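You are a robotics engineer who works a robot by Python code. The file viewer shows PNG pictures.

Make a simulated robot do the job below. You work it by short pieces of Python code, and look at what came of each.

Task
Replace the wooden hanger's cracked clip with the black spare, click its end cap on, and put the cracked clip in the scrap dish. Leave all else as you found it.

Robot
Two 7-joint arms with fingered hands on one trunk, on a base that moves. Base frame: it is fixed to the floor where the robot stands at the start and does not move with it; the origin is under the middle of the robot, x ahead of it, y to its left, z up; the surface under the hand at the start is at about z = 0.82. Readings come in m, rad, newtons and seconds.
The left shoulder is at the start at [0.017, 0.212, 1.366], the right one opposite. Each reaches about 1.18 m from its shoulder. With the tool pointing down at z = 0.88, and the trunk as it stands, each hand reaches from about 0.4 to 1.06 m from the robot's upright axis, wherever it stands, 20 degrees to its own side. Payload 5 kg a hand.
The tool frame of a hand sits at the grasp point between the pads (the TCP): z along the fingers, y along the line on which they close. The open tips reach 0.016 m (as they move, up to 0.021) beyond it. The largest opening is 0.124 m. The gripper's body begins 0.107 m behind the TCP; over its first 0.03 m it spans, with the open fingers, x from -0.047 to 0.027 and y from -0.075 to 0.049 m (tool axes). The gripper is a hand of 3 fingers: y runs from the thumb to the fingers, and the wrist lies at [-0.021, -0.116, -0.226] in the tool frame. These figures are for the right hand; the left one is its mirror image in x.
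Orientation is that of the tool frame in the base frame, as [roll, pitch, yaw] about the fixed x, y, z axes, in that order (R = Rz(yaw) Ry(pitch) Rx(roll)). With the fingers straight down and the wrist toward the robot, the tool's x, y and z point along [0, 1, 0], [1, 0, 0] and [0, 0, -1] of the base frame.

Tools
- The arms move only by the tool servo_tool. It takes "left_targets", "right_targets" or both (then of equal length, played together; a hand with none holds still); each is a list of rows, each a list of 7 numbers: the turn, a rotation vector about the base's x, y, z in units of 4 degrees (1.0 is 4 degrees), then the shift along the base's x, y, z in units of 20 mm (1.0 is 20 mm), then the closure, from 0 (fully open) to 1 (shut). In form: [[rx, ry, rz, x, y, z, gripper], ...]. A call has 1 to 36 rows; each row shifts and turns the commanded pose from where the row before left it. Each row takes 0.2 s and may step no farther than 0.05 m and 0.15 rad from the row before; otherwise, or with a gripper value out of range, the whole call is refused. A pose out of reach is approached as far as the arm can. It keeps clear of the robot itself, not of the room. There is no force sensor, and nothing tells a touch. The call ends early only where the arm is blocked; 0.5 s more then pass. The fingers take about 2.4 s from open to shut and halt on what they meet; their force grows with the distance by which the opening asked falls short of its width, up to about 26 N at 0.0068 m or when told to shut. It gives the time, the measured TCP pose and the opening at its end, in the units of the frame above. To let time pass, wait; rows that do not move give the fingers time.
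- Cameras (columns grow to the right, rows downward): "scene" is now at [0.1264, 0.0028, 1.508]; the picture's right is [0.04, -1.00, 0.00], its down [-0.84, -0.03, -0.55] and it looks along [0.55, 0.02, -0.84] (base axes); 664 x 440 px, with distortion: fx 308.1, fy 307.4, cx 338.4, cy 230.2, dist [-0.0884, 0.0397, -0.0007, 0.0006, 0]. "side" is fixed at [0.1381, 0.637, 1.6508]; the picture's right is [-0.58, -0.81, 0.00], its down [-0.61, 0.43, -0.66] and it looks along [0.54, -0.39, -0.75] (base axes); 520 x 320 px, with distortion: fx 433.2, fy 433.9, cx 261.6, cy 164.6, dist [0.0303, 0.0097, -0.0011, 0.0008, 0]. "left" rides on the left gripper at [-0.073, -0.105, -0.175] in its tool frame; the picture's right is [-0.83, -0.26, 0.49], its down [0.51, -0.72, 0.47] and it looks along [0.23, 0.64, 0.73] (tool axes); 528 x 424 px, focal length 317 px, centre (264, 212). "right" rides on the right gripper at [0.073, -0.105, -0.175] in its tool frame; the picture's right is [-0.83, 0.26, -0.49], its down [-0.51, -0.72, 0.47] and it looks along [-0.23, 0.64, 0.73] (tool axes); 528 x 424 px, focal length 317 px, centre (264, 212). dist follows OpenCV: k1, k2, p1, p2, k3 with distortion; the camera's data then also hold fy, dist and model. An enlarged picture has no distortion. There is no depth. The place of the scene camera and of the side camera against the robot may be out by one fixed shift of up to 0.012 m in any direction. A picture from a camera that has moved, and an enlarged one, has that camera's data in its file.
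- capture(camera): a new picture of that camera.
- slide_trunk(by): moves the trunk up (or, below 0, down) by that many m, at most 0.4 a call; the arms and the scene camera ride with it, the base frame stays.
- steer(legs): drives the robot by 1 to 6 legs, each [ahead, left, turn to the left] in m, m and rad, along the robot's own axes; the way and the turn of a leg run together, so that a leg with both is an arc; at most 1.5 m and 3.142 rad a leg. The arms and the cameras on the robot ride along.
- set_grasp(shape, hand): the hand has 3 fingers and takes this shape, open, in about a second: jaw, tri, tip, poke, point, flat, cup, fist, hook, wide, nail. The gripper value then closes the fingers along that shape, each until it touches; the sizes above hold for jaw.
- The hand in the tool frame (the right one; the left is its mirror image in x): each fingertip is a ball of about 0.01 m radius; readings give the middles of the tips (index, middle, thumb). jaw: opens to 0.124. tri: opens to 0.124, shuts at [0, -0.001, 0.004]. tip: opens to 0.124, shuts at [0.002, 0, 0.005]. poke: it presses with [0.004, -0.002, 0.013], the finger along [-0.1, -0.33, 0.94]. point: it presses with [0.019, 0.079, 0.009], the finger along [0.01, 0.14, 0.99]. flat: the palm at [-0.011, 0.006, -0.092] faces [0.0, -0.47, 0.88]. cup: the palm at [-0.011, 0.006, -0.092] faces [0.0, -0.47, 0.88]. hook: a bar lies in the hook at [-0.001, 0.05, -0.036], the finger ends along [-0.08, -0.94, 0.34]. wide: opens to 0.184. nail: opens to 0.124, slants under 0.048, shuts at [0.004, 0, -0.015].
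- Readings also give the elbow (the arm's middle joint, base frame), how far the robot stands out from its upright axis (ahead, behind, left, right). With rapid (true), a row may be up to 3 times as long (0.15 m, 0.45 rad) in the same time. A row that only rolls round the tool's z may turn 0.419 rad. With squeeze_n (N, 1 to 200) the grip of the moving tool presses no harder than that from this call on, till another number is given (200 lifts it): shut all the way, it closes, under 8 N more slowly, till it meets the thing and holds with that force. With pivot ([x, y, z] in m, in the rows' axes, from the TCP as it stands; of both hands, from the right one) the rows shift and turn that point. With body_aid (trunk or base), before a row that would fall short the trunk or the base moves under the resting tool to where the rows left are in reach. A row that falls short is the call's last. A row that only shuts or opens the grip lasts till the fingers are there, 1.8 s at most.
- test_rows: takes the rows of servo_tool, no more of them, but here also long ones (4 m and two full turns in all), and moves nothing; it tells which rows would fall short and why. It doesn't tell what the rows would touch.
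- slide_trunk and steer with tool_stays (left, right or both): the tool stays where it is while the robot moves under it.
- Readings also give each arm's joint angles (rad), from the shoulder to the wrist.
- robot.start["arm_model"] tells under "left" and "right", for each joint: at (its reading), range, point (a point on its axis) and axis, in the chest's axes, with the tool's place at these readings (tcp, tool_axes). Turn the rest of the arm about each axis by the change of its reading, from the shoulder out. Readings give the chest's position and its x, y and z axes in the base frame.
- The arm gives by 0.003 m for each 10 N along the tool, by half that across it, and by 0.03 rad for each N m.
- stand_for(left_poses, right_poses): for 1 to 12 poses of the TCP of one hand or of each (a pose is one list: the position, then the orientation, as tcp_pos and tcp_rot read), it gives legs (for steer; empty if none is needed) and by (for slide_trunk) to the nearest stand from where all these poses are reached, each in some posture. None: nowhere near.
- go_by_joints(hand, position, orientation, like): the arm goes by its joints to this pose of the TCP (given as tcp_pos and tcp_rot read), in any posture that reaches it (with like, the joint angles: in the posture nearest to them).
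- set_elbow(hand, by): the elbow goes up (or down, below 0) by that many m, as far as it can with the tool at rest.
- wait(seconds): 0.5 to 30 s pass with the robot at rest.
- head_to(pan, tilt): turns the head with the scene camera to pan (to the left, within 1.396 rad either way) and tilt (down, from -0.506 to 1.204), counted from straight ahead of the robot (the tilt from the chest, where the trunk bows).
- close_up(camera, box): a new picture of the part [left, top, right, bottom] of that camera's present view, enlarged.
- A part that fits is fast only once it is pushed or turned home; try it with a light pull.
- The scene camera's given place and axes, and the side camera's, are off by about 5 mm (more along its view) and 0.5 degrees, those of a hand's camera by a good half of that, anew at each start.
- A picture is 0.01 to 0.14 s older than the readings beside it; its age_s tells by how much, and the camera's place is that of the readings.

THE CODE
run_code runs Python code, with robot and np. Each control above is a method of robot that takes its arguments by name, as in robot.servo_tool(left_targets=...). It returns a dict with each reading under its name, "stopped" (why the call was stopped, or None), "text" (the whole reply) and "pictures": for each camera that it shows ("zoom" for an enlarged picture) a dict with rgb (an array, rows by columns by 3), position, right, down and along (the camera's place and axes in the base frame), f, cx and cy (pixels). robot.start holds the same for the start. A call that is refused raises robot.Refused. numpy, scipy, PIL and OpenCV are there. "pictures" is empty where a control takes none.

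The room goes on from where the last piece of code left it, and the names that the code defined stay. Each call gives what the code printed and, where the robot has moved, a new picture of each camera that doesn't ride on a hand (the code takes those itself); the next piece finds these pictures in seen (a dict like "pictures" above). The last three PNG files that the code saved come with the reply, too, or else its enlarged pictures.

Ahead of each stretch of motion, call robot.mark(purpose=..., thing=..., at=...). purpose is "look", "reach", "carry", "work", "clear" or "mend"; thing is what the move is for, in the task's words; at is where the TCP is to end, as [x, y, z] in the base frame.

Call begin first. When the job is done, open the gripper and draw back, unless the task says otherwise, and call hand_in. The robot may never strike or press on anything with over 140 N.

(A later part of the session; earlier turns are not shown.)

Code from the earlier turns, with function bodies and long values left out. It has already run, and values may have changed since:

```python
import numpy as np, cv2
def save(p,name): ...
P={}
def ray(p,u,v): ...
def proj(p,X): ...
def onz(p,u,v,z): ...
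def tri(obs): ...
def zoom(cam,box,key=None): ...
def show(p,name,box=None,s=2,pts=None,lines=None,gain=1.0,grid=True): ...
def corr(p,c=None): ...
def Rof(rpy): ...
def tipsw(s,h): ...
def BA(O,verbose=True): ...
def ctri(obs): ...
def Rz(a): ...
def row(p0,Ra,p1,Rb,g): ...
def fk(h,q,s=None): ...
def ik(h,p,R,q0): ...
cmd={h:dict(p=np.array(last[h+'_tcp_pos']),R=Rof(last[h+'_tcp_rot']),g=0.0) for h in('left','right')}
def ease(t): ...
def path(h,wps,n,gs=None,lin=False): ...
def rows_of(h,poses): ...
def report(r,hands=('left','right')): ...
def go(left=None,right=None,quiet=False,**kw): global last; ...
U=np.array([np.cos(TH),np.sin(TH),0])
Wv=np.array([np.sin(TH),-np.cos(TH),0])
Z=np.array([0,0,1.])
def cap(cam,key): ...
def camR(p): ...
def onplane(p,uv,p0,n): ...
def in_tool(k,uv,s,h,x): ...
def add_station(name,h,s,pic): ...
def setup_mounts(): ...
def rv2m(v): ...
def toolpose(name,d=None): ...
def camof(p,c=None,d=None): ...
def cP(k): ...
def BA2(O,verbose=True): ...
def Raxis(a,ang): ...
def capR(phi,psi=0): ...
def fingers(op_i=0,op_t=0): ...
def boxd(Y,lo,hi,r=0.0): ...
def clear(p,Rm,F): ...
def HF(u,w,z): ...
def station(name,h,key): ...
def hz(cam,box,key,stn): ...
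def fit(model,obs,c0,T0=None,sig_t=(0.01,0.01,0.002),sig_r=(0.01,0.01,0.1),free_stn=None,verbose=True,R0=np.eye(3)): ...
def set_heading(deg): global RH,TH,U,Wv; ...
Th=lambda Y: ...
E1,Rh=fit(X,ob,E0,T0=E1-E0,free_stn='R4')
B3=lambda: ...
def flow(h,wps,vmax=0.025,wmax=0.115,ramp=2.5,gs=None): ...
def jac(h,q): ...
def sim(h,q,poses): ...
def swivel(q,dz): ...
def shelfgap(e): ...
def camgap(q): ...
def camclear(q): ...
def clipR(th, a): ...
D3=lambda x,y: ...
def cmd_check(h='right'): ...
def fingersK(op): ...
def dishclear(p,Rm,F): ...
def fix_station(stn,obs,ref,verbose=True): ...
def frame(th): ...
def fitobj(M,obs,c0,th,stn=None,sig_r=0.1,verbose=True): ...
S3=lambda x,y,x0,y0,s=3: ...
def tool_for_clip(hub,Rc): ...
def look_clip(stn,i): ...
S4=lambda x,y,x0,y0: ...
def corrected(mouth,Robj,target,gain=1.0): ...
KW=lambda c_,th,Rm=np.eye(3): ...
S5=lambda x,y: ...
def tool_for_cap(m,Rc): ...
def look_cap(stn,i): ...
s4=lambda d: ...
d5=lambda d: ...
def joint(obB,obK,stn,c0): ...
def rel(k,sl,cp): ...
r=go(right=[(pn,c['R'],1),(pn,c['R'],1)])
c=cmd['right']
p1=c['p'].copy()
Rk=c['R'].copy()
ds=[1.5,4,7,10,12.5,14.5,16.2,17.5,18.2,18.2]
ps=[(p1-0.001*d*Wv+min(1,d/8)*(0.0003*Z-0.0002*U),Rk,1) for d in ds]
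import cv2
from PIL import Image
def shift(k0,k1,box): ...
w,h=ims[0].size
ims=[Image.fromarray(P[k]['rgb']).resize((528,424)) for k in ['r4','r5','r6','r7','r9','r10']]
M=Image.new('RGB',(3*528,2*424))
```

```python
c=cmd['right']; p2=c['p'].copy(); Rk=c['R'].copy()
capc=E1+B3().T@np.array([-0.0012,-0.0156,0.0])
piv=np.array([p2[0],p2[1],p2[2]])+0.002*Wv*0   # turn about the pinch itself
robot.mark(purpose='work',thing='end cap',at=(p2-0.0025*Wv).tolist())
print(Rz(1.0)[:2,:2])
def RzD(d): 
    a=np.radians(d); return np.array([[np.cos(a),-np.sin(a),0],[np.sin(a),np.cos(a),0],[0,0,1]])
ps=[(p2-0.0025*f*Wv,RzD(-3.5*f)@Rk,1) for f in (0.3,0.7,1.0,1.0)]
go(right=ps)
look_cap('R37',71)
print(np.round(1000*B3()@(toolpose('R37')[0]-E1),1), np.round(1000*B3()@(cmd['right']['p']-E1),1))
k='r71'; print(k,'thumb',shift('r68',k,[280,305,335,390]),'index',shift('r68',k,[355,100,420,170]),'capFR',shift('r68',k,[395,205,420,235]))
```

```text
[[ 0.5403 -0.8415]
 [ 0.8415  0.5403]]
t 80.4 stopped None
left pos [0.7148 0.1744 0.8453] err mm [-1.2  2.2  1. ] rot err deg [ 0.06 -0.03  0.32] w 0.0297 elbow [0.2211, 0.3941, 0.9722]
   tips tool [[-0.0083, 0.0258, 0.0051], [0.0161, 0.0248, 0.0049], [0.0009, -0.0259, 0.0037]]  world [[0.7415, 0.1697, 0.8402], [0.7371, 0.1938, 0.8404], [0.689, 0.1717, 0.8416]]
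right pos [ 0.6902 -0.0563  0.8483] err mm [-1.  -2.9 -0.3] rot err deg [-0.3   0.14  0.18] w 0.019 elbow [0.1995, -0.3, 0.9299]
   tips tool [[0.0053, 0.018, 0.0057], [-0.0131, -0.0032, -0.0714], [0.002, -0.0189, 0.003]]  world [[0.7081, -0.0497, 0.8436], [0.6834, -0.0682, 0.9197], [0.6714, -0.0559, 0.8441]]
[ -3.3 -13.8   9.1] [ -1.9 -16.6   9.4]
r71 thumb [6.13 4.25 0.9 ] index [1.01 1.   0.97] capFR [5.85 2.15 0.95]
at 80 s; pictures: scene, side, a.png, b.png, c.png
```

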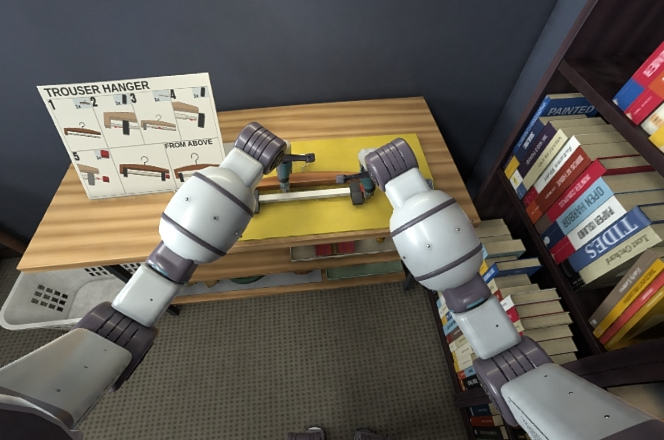

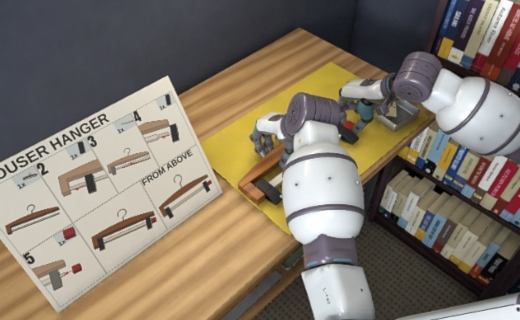

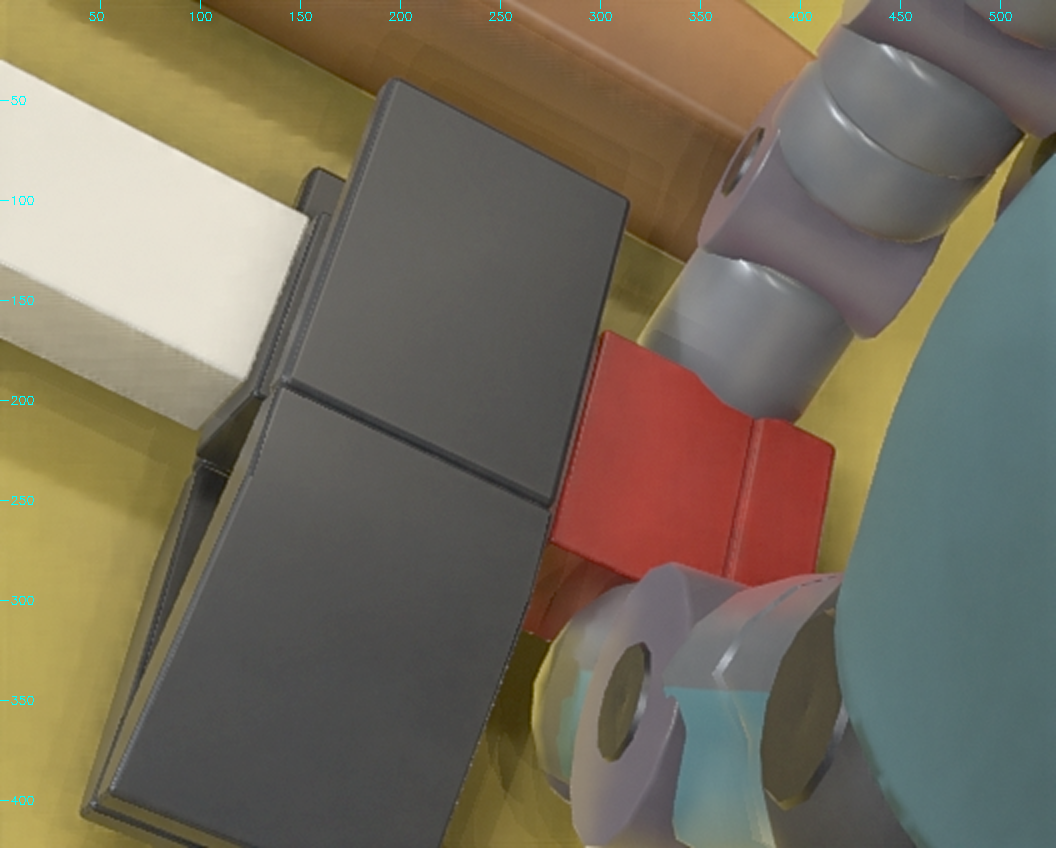

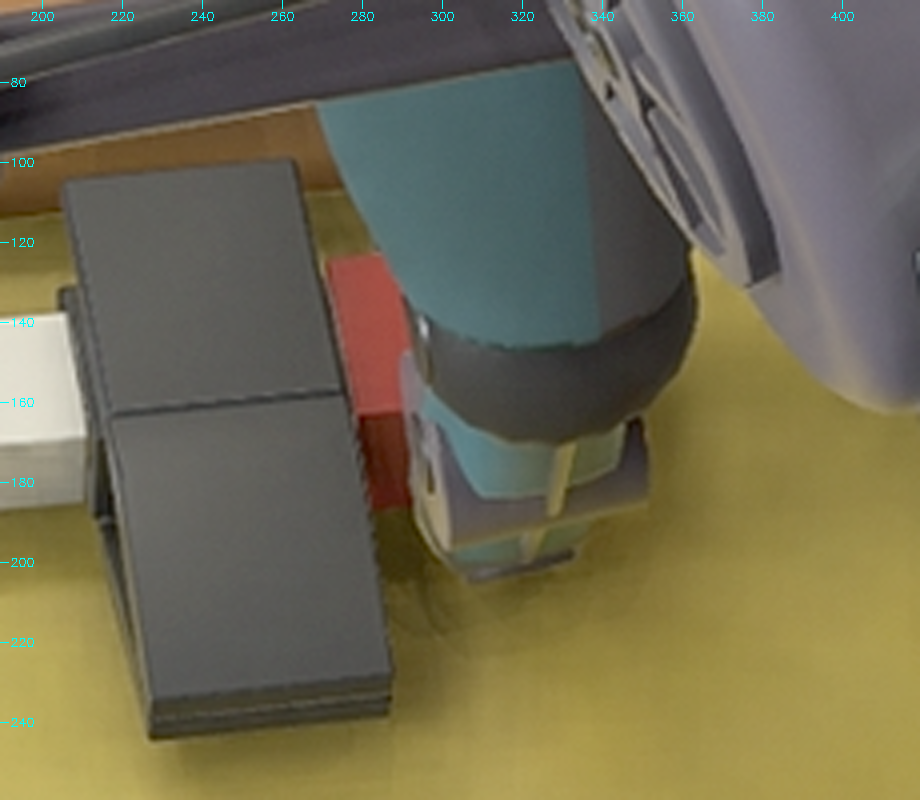

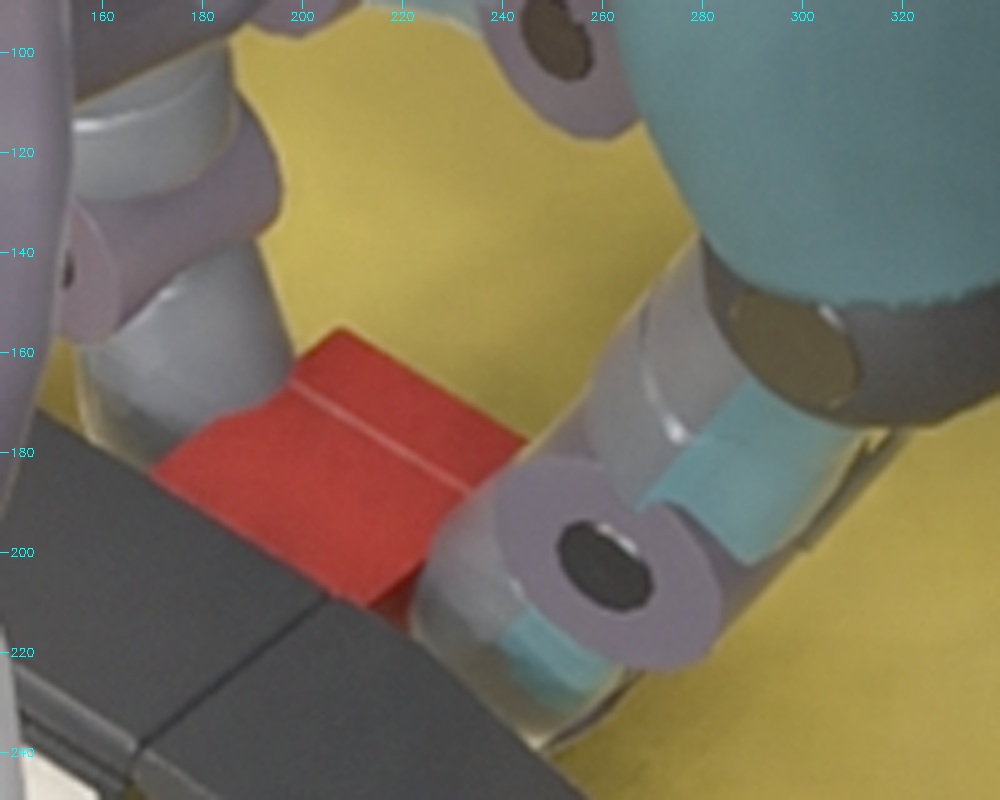

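```python
show(P['r71'],'a.png',box=[100,70,330,300],s=4,gain=1.5)
rel('r71',[(154,109),(124,189)],[(302,165),(275,270),(417,223)])
for k in ['s68','s69','s70','s71','s63','s64','s65']:
    print(k,'sleeve/clip',shift('s69',k,[195,130,240,245]))
```

```text
r71 sleeve end [ -1.8 -63.1   5.8] mouth [ -2.6 -32.5   8.5] gap 30.6 yaw -0.0
s68 sleeve/clip [ 0.03 -0.13  1.  ]
s69 sleeve/clip [-0. -0.  1.]
s70 sleeve/clip [-3.78  1.7   0.99]
s71 sleeve/clip [-7.79  2.62  0.98]
s63 sleeve/clip [-3.32  1.92  0.99]
s64 sleeve/clip [-1.13  0.64  0.99]
s65 sleeve/clip [-0.39  0.35  0.99]
at 80 s; pictures: a.png
```

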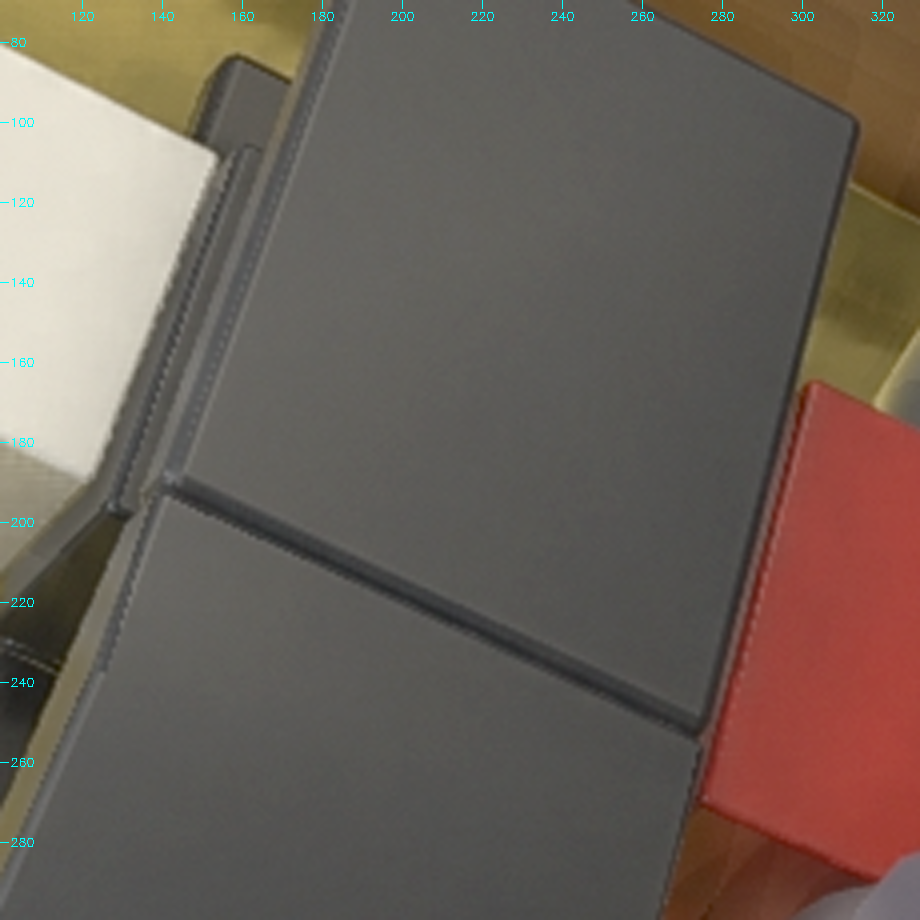

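```python
c=cmd['right']; p3=c['p'].copy(); Rk=c['R'].copy()
robot.mark(purpose='work',thing='end cap',at=(p3+0.010*Wv).tolist())
ps=[(p3+0.001*d*Wv,Rk,1) for d in (2,5,7.5,9.2,10.1,10.1)]
go(right=ps)
look_cap('R38',72)
print(np.round(1000*B3()@(toolpose('R38')[0]-E1),1), np.round(1000*B3()@(cmd['right']['p']-E1),1))
k='r72'; print(k,'thumb',shift('r68',k,[280,305,335,390]),'index',shift('r68',k,[355,100,420,170]),'capFR',shift('r68',k,[395,205,420,235]))
print('hanger',shift('s69','s72',[195,130,240,245]))
```

```text
t 81.7 stopped None
left pos [0.7158 0.1721 0.8442] err mm [-0.2 -0.1 -0.1] rot err deg [-0.04 -0.15  0.26] w 0.0298 elbow [0.2224, 0.3972, 0.9755]
   tips tool [[-0.0083, 0.0258, 0.0051], [0.0146, 0.0243, 0.0048], [0.0004, -0.026, 0.0034]]  world [[0.7425, 0.1674, 0.8392], [0.7379, 0.1899, 0.8394], [0.69, 0.1689, 0.8407]]
right pos [ 0.6917 -0.0604  0.8492] err mm [-1.1  3.   0.6] rot err deg [0.1  0.23 0.01] w 0.0195 elbow [0.202, -0.3017, 0.9354]
   tips tool [[0.0053, 0.018, 0.0057], [-0.0131, -0.0032, -0.0714], [0.0023, -0.0193, 0.0029]]  world [[0.7096, -0.0538, 0.8445], [0.685, -0.0728, 0.9205], [0.6725, -0.0597, 0.8451]]
[-2.4 -8.9  9.3] [-1.9 -6.5  9.4]
r72 thumb [-0.24  0.25  0.9 ] index [-0.99  0.07  0.98] capFR [-0.77 -1.11  0.97]
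hanger [-3.01  1.64  0.99]
at 82 s; pictures: scene, side, a.png, b.png, c.png
```

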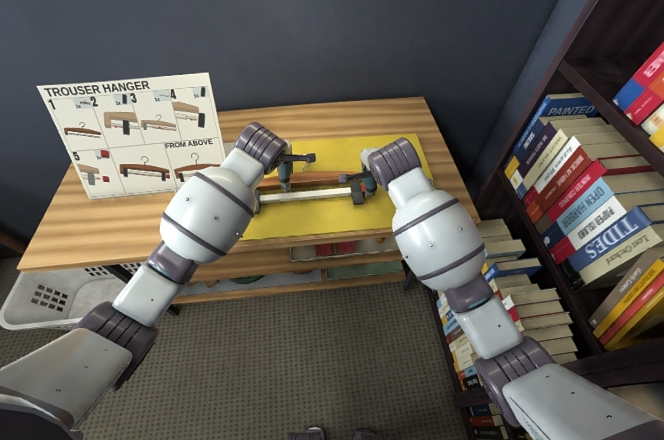

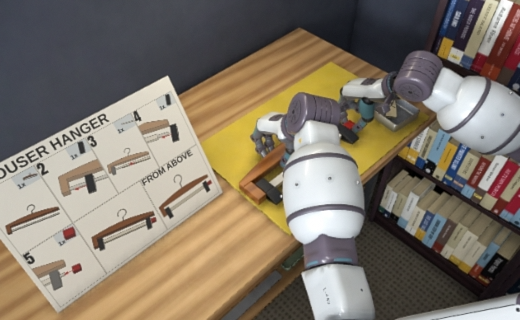

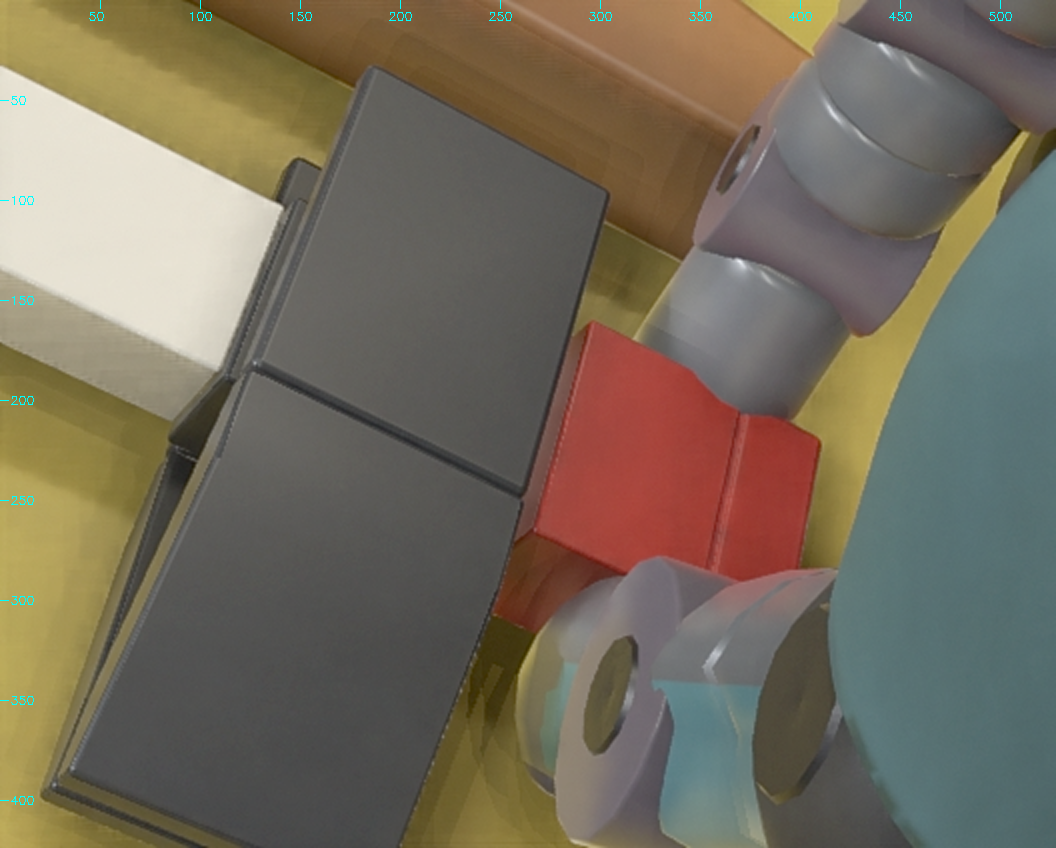

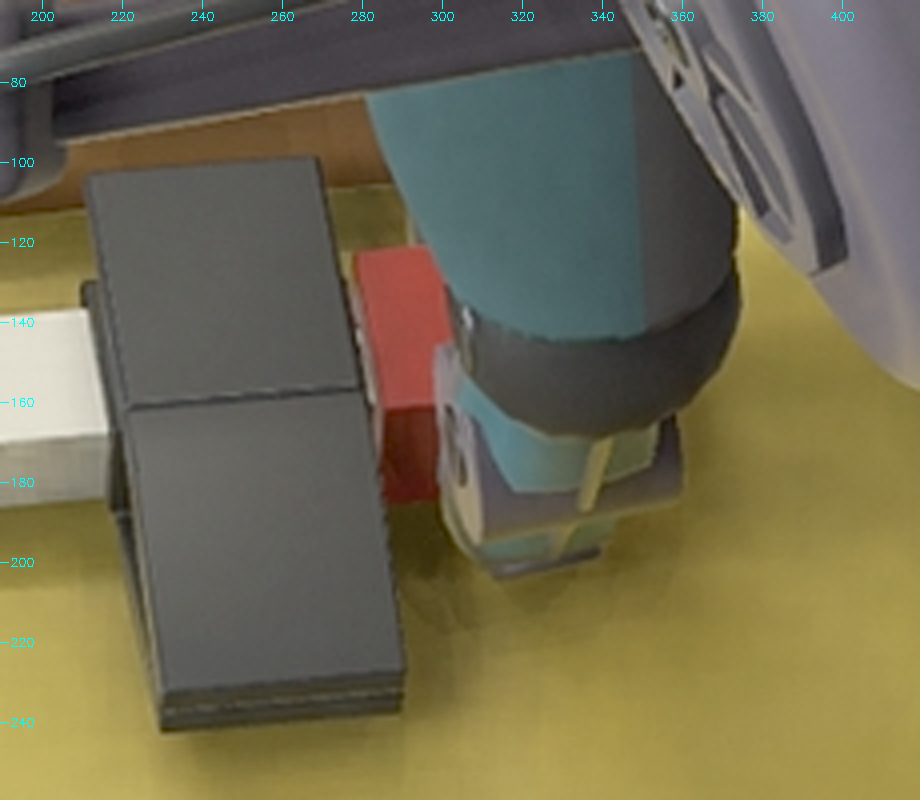

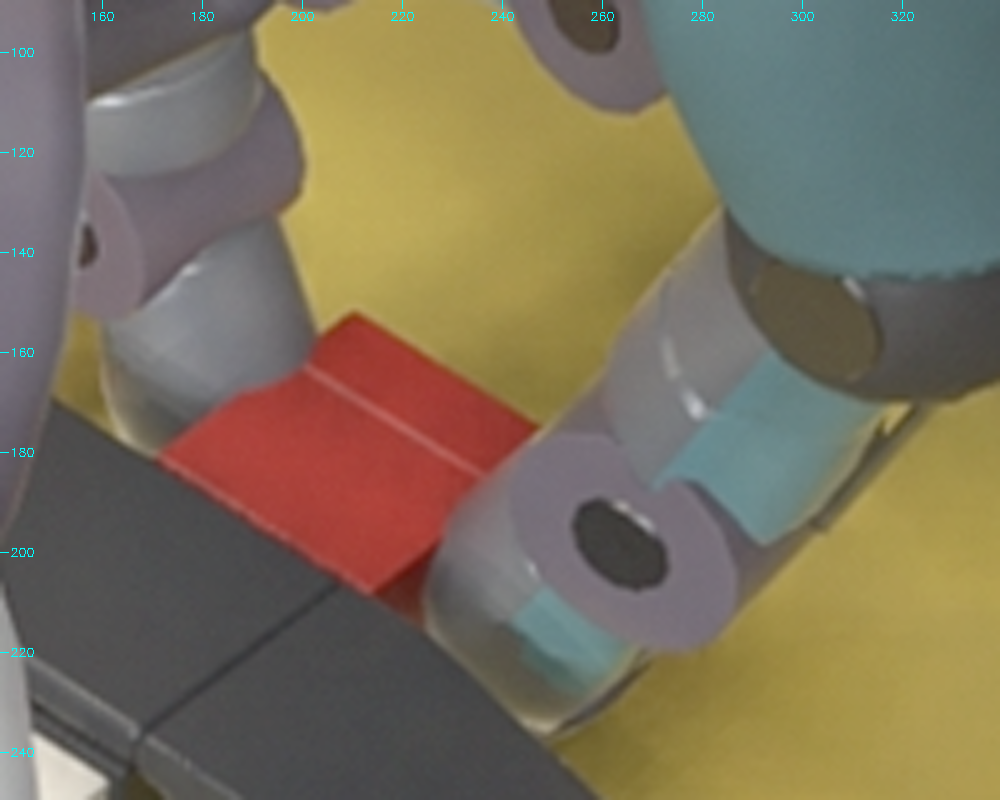

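```python
show(P['r72'],'a.png',box=[100,70,330,300],s=4,gain=1.5)
rel('r72',[(141,103),(110,184)],[(295,160),(267,265),(410,220)])
```

```text
r72 sleeve end [ -0.7 -60.9   5.8] mouth [ -1.2 -29.2   8.5] gap 31.6 yaw -1.3
at 82 s; pictures: a.png
```

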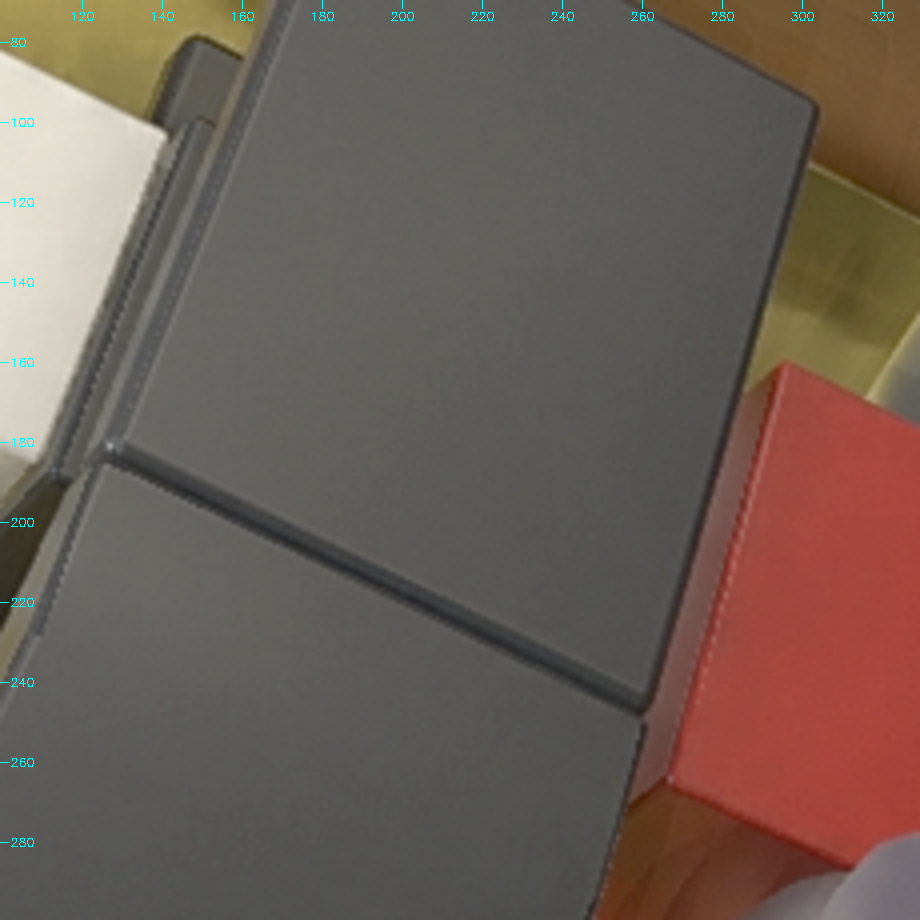

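```python
r=robot.capture(camera='right'); print('before',np.round(1000*B3()@(np.array(r['right_tcp_pos'])-E1),1))
c=cmd['right']; p4=c['p'].copy(); Rk=c['R'].copy()
robot.mark(purpose='work',thing='end cap',at=(p4+0.0013*Wv).tolist())
ps=[(p4+0.001*d*Wv,Rk,1) for d in (0.7,1.3)]
go(right=ps)
look_cap('R39',73)
print(np.round(1000*B3()@(toolpose('R39')[0]-E1),1), np.round(1000*B3()@(cmd['right']['p']-E1),1))
k='r73'; print(k,'thumb',shift('r68',k,[280,305,335,390]),'index',shift('r68',k,[355,100,420,170]),'capFR',shift('r68',k,[395,205,420,235]))
print('hanger',shift('s69','s73',[195,130,240,245]))
print('sleeve in hand cam vs r72',shift('r72','r73',[85,70,160,230]),'cap',shift('r72','r73',[350,200,420,260]))
```

```text
Traceback (most recent call last):
  File "code90", line 1, in <module>
    r=robot.capture(camera='right'); print('before',np.round(1000*B3()@(np.array(r['right_tcp_pos'])-E1),1))
                                                                                 ~^^^^^^^^^^^^^^^^^
KeyError: 'right_tcp_pos'
at 82 s; pictures: none, as the robot has not moved
```

```python
c=cmd['right']; p4=c['p'].copy(); Rk=c['R'].copy()
robot.mark(purpose='work',thing='end cap',at=(p4+0.0013*Wv).tolist())
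ps=[(p4+0.001*d*Wv,Rk,1) for d in (0.7,1.3)]
go(right=ps)
look_cap('R39',73)
print(np.round(1000*B3()@(toolpose('R39')[0]-E1),1), np.round(1000*B3()@(cmd['right']['p']-E1),1))
k='r73'; print(k,'thumb',shift('r68',k,[280,305,335,390]),'index',shift('r68',k,[355,100,420,170]),'capFR',shift('r68',k,[395,205,420,235]))
print('hanger',shift('s69','s73',[195,130,240,245]))
print('sleeve in hand cam vs r72',shift('r72','r73',[85,70,160,230]),'cap',shift('r72','r73',[350,200,420,260]))
```

```text
t 82.6 stopped None
left pos [0.7146 0.171  0.844 ] err mm [-1.4 -1.2 -0.3] rot err deg [-0.04 -0.15  0.26] w 0.0298 elbow [0.2221, 0.3908, 0.9734]
   tips tool [[-0.0089, 0.0259, 0.0053], [0.0146, 0.0243, 0.0048], [0.0004, -0.026, 0.0034]]  world [[0.7415, 0.1657, 0.8388], [0.7367, 0.1888, 0.8392], [0.6888, 0.1678, 0.8405]]
right pos [ 0.6933 -0.0626  0.8484] err mm [ 0.3  2.1 -0.2] rot err deg [0.1  0.23 0.01] w 0.0195 elbow [0.2011, -0.3035, 0.9343]
   tips tool [[0.0053, 0.018, 0.0057], [-0.0131, -0.0032, -0.0714], [0.0036, -0.0193, 0.0037]]  world [[0.7112, -0.056, 0.8437], [0.6866, -0.075, 0.9197], [0.6741, -0.0606, 0.8434]]
[-2.2 -6.8  8.9] [-1.9 -5.2  9.4]
r73 thumb [-1.01  0.26  0.91] index [-1.16  0.13  0.98] capFR [-1.68 -1.39  0.96]
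hanger [-1.55  1.71  0.99]
sleeve in hand cam vs r72 [-3.02 -1.69  1.  ] cap [-0.89 -0.08  0.99]
at 83 s; pictures: scene, side, a.png, b.png, c.png
```

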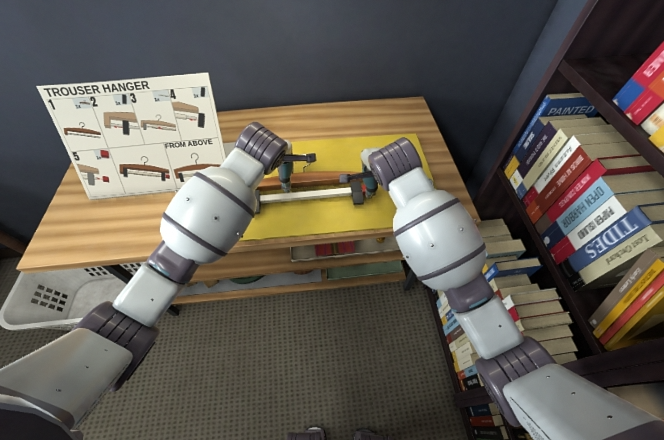

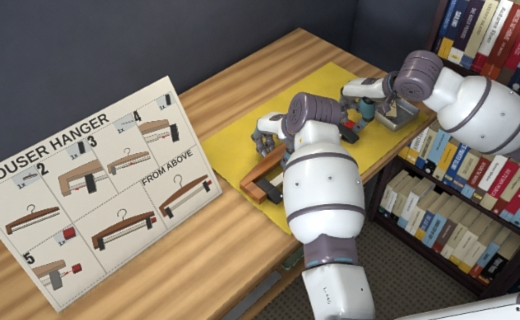

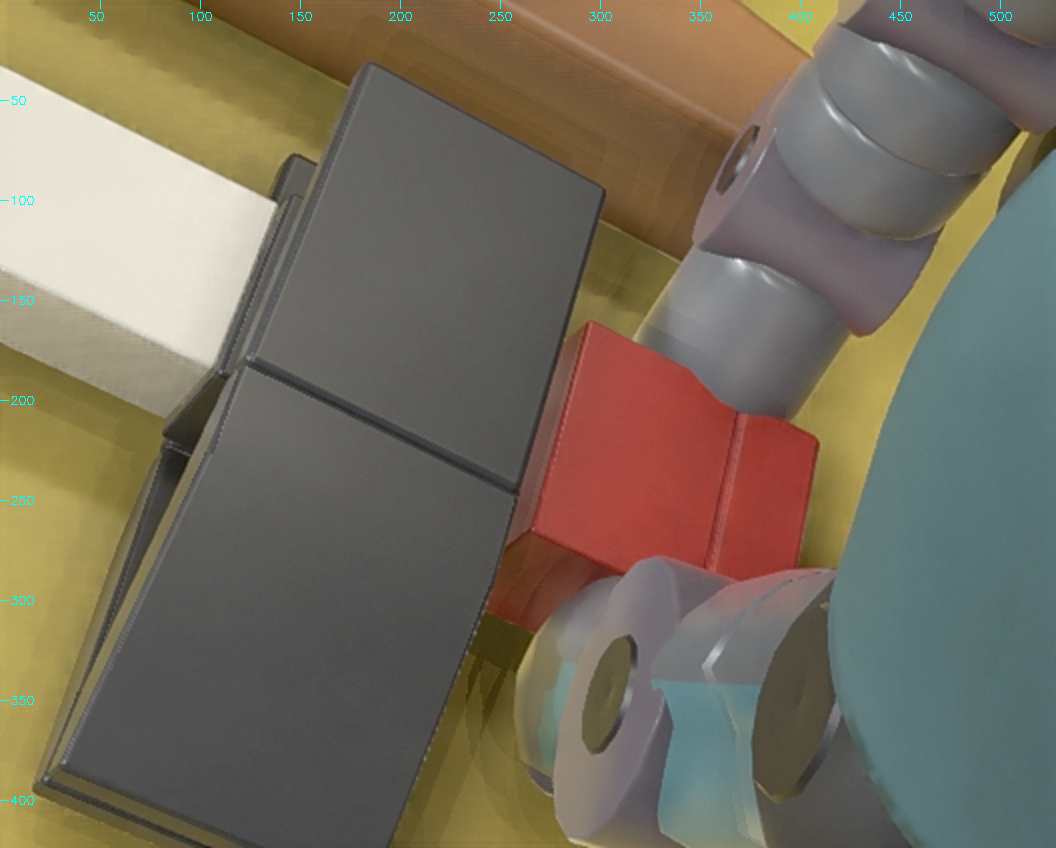

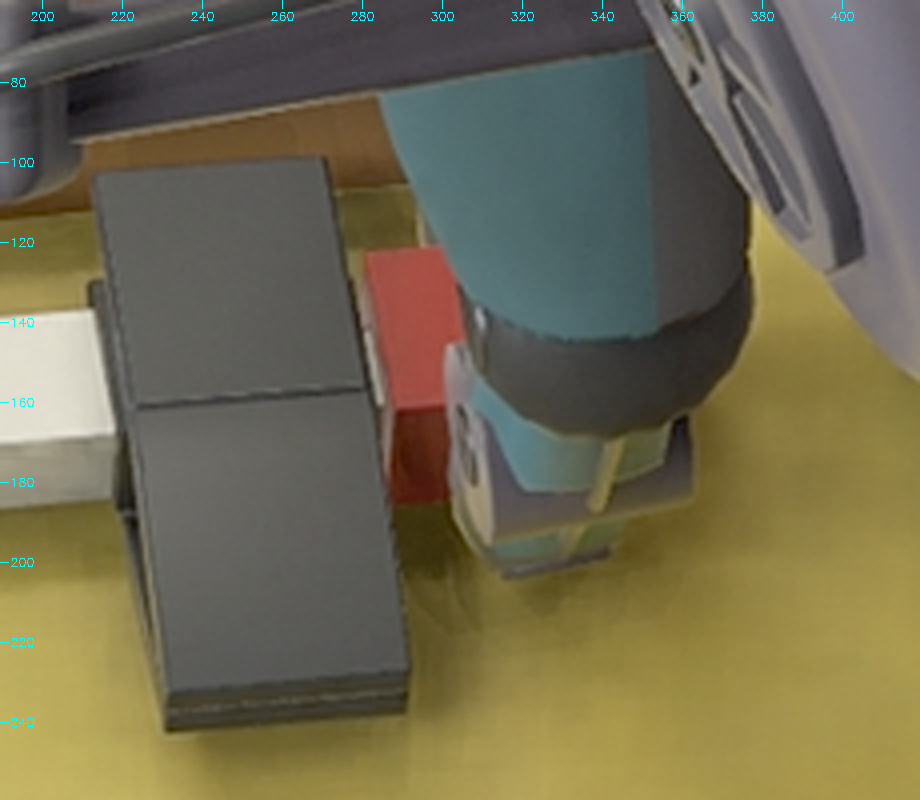

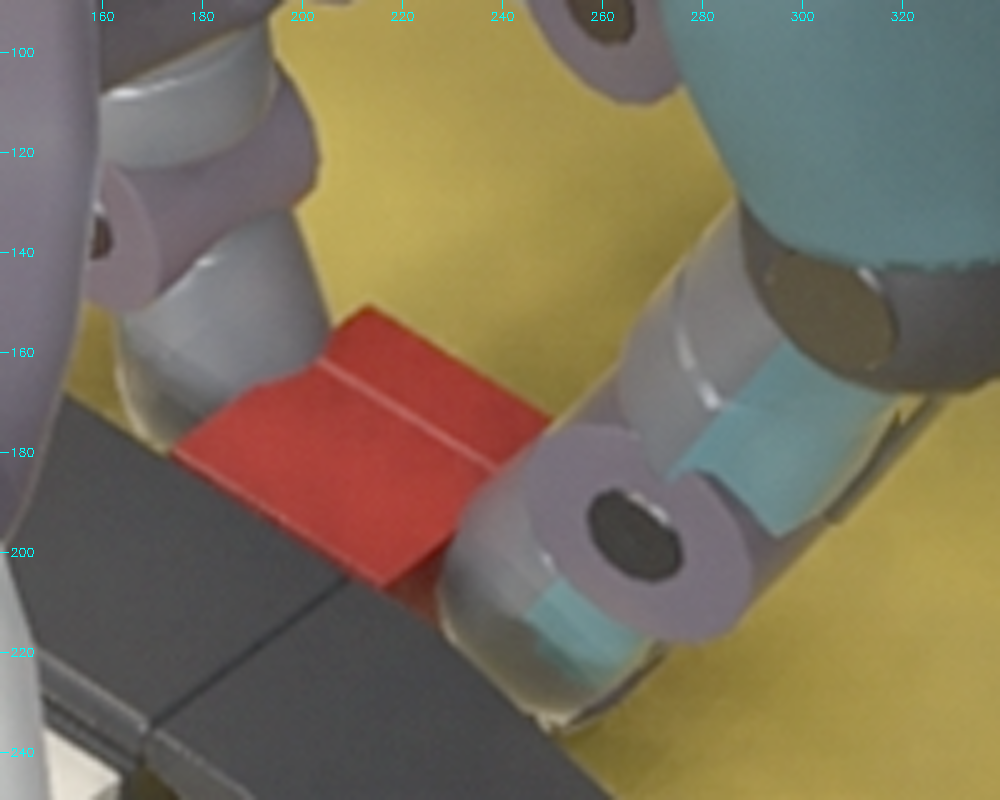

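```python
print('r64->65 sleeve',shift('r64','r65',[70,60,150,220]),'cap',shift('r64','r65',[350,200,420,260]))
print('s64->65 hand',shift('s64','s65',[300,140,380,205]),'hanger',shift('s64','s65',[195,130,240,245]))
print('s72->73 hand',shift('s72','s73',[300,140,380,205]),'hanger',shift('s72','s73',[195,130,240,245]))
print('s71->72 hand',shift('s71','s72',[295,140,370,205]),'hanger',shift('s71','s72',[195,130,240,245]))
print('s63->64 hand',shift('s63','s64',[300,140,380,205]),'hanger',shift('s63','s64',[195,130,240,245]))
rel('r73',[(138,101.3),(107,182.3)],[(294,160),(266,265),(409,220)])
ims=[Image.fromarray(P[k]['rgb']) for k in ['r11','r12','r13','r15','r16','r17']]
M=Image.new('RGB',(3*528,2*424))
for i,im in enumerate(ims): M.paste(im.resize((528,424)),((i%3)*528,(i//3)*424))
M.save('b.png')
```

```text
r64->65 sleeve [-7.13 -0.93  1.  ] cap [-0.11 -0.11  0.99]
s64->65 hand [ 3.6  -1.58  0.97] hanger [ 0.85 -0.21  1.  ]
s72->73 hand [2.93 0.01 0.99] hanger [1.51 0.23 0.99]
s71->72 hand [ 8.96 -1.11  0.91] hanger [ 4.92 -1.17  0.98]
s63->64 hand [ 8.29 -0.09  0.92] hanger [ 2.17 -1.3   0.99]
r73 sleeve end [ -0.7 -59.5   5.8] mouth [ -1.4 -27.5   8.5] gap 32.0 yaw -1.3
at 83 s; pictures: b.png
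```

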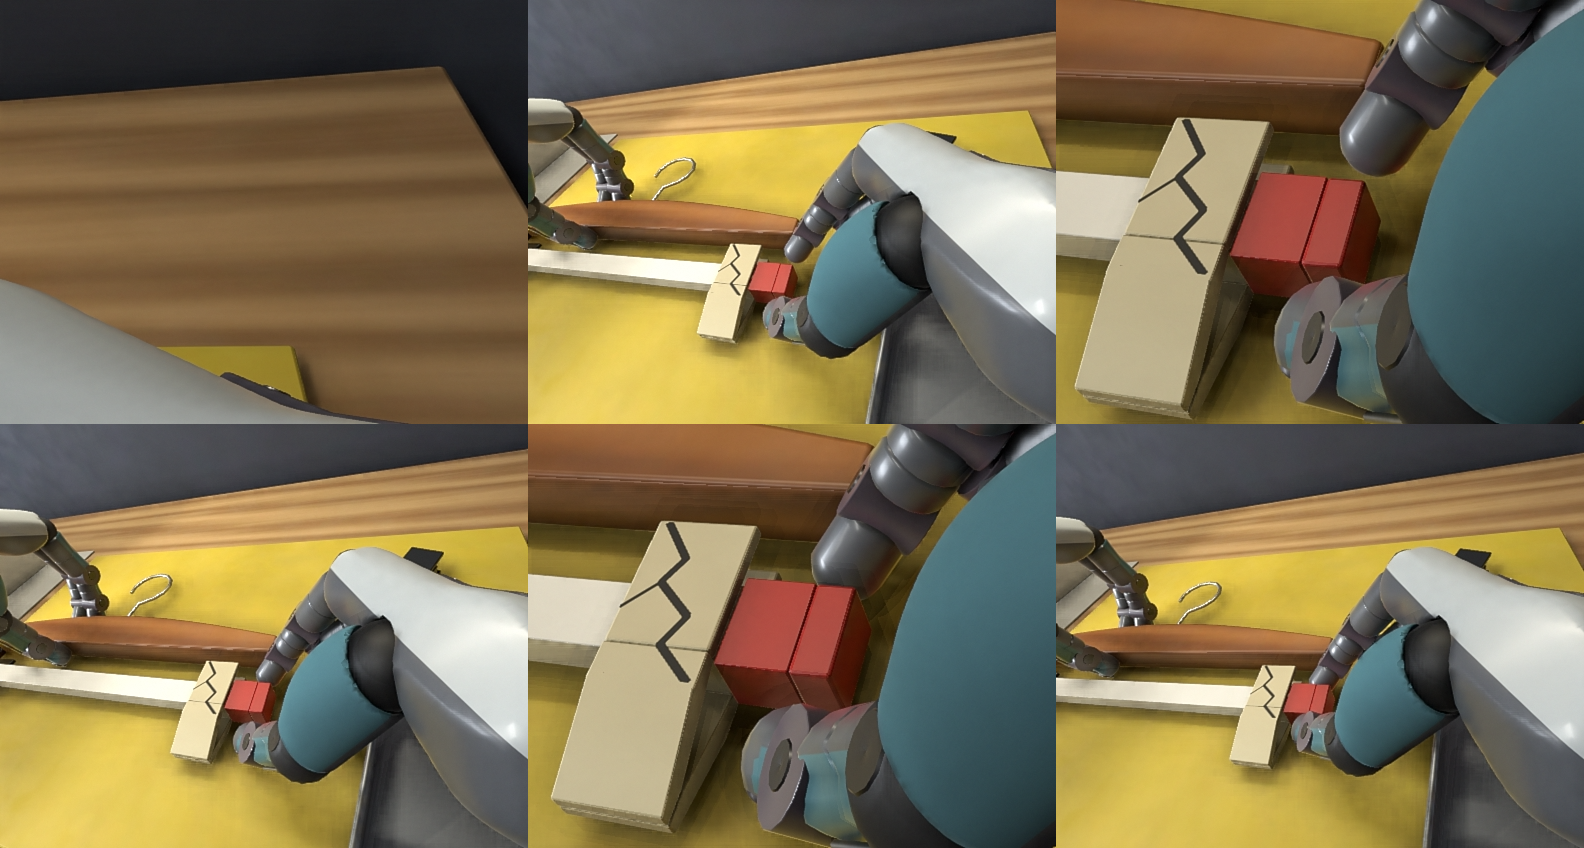

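```python
c=cmd['right']; p5=c['p'].copy(); Rk=c['R'].copy()
robot.mark(purpose='clear',thing='end cap',at=(p5-0.001*U).tolist())
go(right=[(p5,Rk,0.77),(p5-0.001*U,Rk,0.77)])
look_cap('R40',74)
print(np.round(1000*B3()@(toolpose('R40')[0]-E1),1), np.round(1000*B3()@(cmd['right']['p']-E1),1))
print('hanger',shift('s69','s74',[195,130,240,245]))
print('sleeve in hand cam vs r73',shift('r73','r74',[85,70,160,230]))
```

```text
t 84.3 stopped None
left pos [0.7147 0.1711 0.844 ] err mm [-1.3 -1.1 -0.3] rot err deg [-0.04 -0.15  0.26] w 0.0297 elbow [0.2221, 0.3908, 0.9734]
   tips tool [[-0.0089, 0.0259, 0.0053], [0.0146, 0.0243, 0.0048], [0.0004, -0.026, 0.0034]]  world [[0.7416, 0.1658, 0.8388], [0.7368, 0.1889, 0.8392], [0.6889, 0.1679, 0.8405]]
right pos [ 0.6915 -0.0645  0.8484] err mm [-0.5  0.3 -0.2] rot err deg [-0.02  0.22 -0.11] w 0.0282 elbow [0.1959, -0.3036, 0.9318]
   tips tool [[0.0041, 0.0228, 0.0055], [-0.0132, -0.0035, -0.0671], [0.0029, -0.0247, 0.0043]]  world [[0.7142, -0.0588, 0.8443], [0.6847, -0.0769, 0.9154], [0.667, -0.0636, 0.8425]]
[-3.1 -5.5  9. ] [-2.9 -5.2  9.4]
hanger [-1.74  1.7   0.99]
sleeve in hand cam vs r73 [-1.74 -5.3   1.  ]
at 84 s; pictures: scene, side, a.png, b.png, c.png
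```

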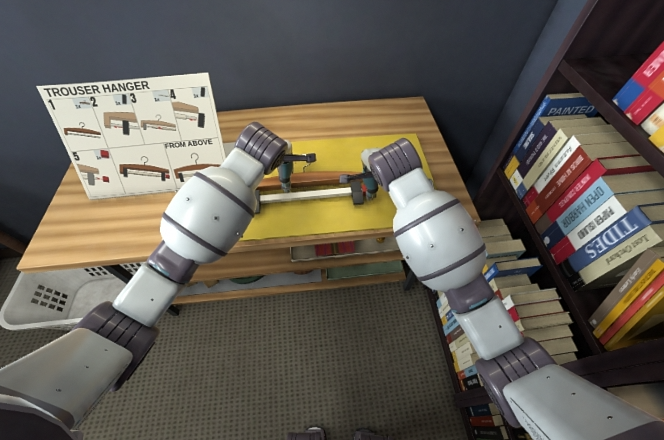

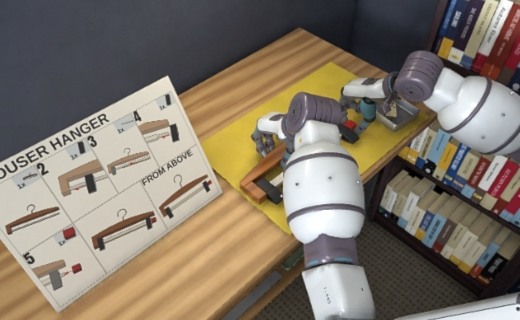

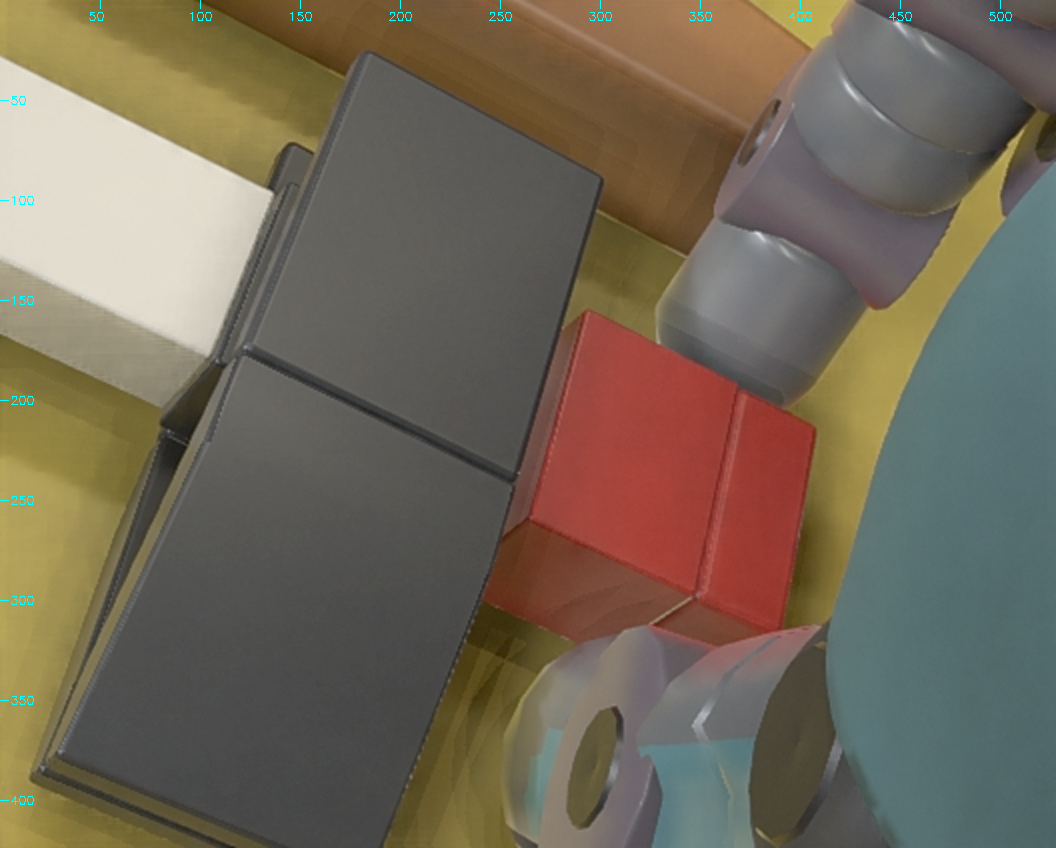

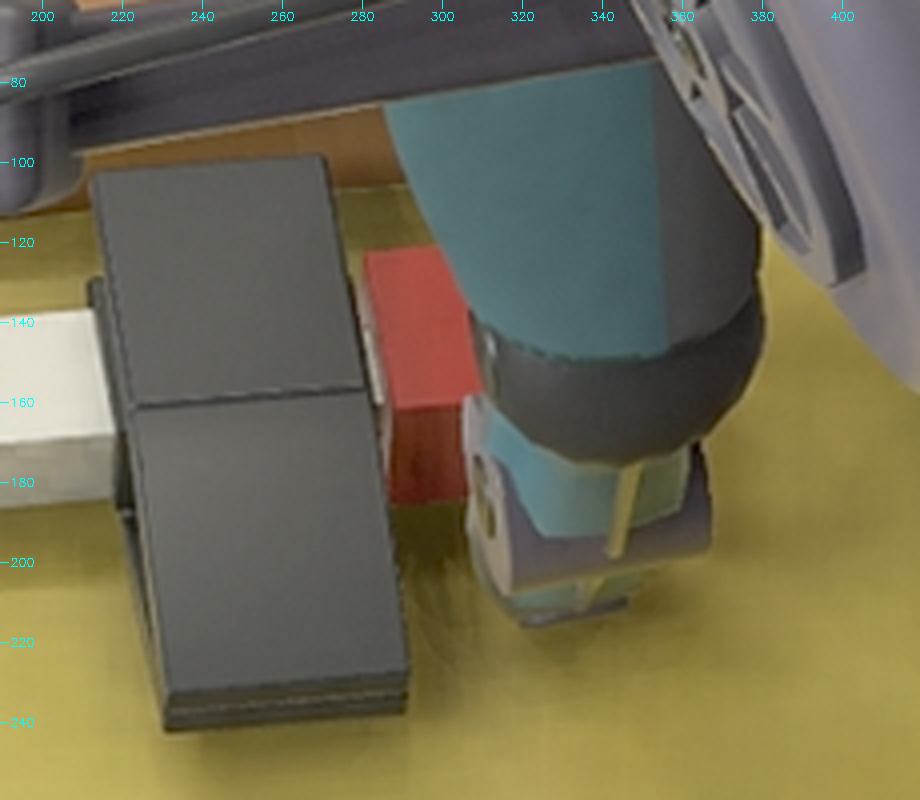

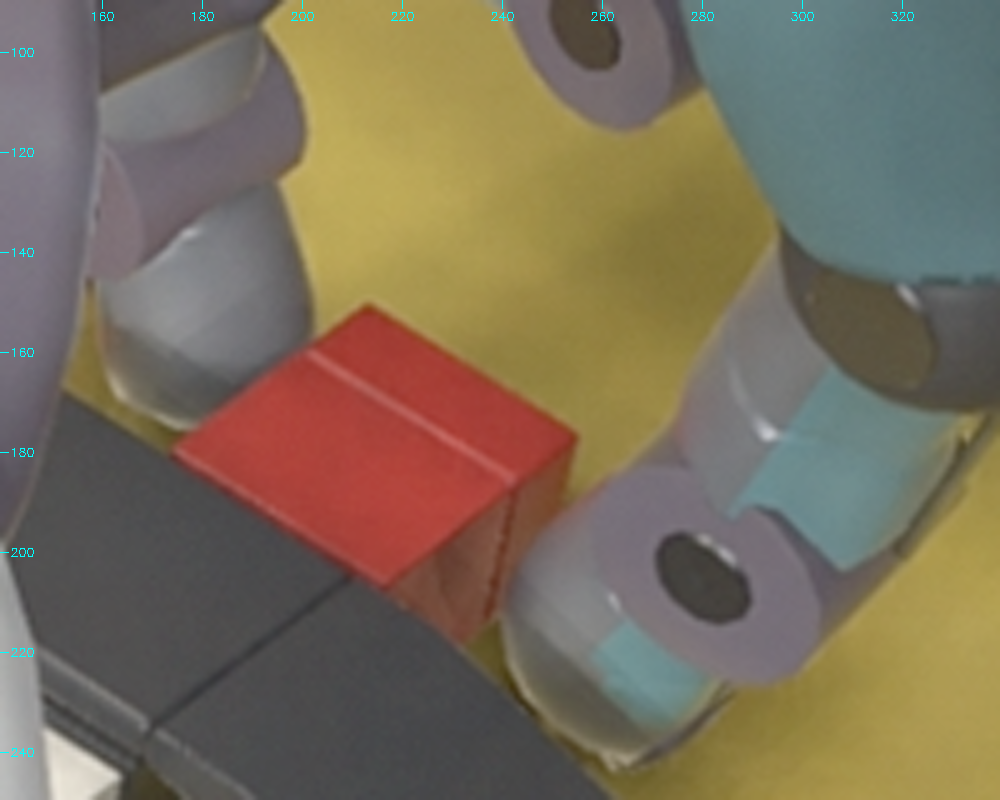

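```python
rel('r74',[(136,96),(105,177)],[(293,155),(265,259),(408,214)])
for k in ['s1','s2','sw','sb','sc','s10','s13','s14','s16','s18','s74','d1','d2','d6','d7','dw','db','r1','r2','r3','r5','rw']:
    p=P[k]; print(k,p['rgb'].shape,round(p['f']),np.round(p['position'],3))
ims=[Image.fromarray(P[k]['rgb']).resize((664,440)) for k in ['s1','s2','s10','s13','s14','s16']]
M=Image.new('RGB',(3*664,2*440))
for i,im in enumerate(ims): M.paste(im,((i%3)*664,(i//3)*440))
M.save('b.png')
```

```text
r74 sleeve end [ -0.6 -58.8   5.8] mouth [ -1.2 -26.6   8.5] gap 32.2 yaw -0.9
s1 (441, 664, 3) 1663 [0.126 0.003 1.508]
s2 (441, 664, 3) 1777 [0.126 0.003 1.508]
sw (441, 664, 3) 825 [0.126 0.003 1.508]
sb (441, 664, 3) 293 [0.126 0.003 1.508]
sc (441, 664, 3) 646 [0.126 0.003 1.508]
s10 (441, 664, 3) 1828 [0.126 0.002 1.508]
s13 (441, 664, 3) 1832 [0.126 0.002 1.508]
s14 (441, 664, 3) 1823 [0.126 0.002 1.508]
s16 (441, 664, 3) 1832 [0.126 0.002 1.508]
s18 (441, 664, 3) 1832 [0.126 0.003 1.508]
s74 (441, 664, 3) 1838 [0.126 0.003 1.508]
d1 (321, 520, 3) 2535 [0.138 0.637 1.651]
d2 (321, 520, 3) 2535 [0.138 0.637 1.651]
d6 (321, 520, 3) 1993 [0.138 0.637 1.651]
d7 (321, 520, 3) 1743 [0.138 0.637 1.651]
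dw (321, 520, 3) 665 [0.138 0.637 1.651]
db (321, 520, 3) 438 [0.138 0.637 1.651]
r1 (424, 528, 3) 1494 [ 0.518 -0.198  1.157]
r2 (424, 528, 3) 1861 [ 0.518 -0.198  1.157]
r3 (424, 528, 3) 708 [ 0.518 -0.198  1.157]
r5 (424, 528, 3) 1121 [ 0.584 -0.029  1.063]
rw (424, 528, 3) 420 [ 0.518 -0.198  1.157]
at 84 s; pictures: b.png
```

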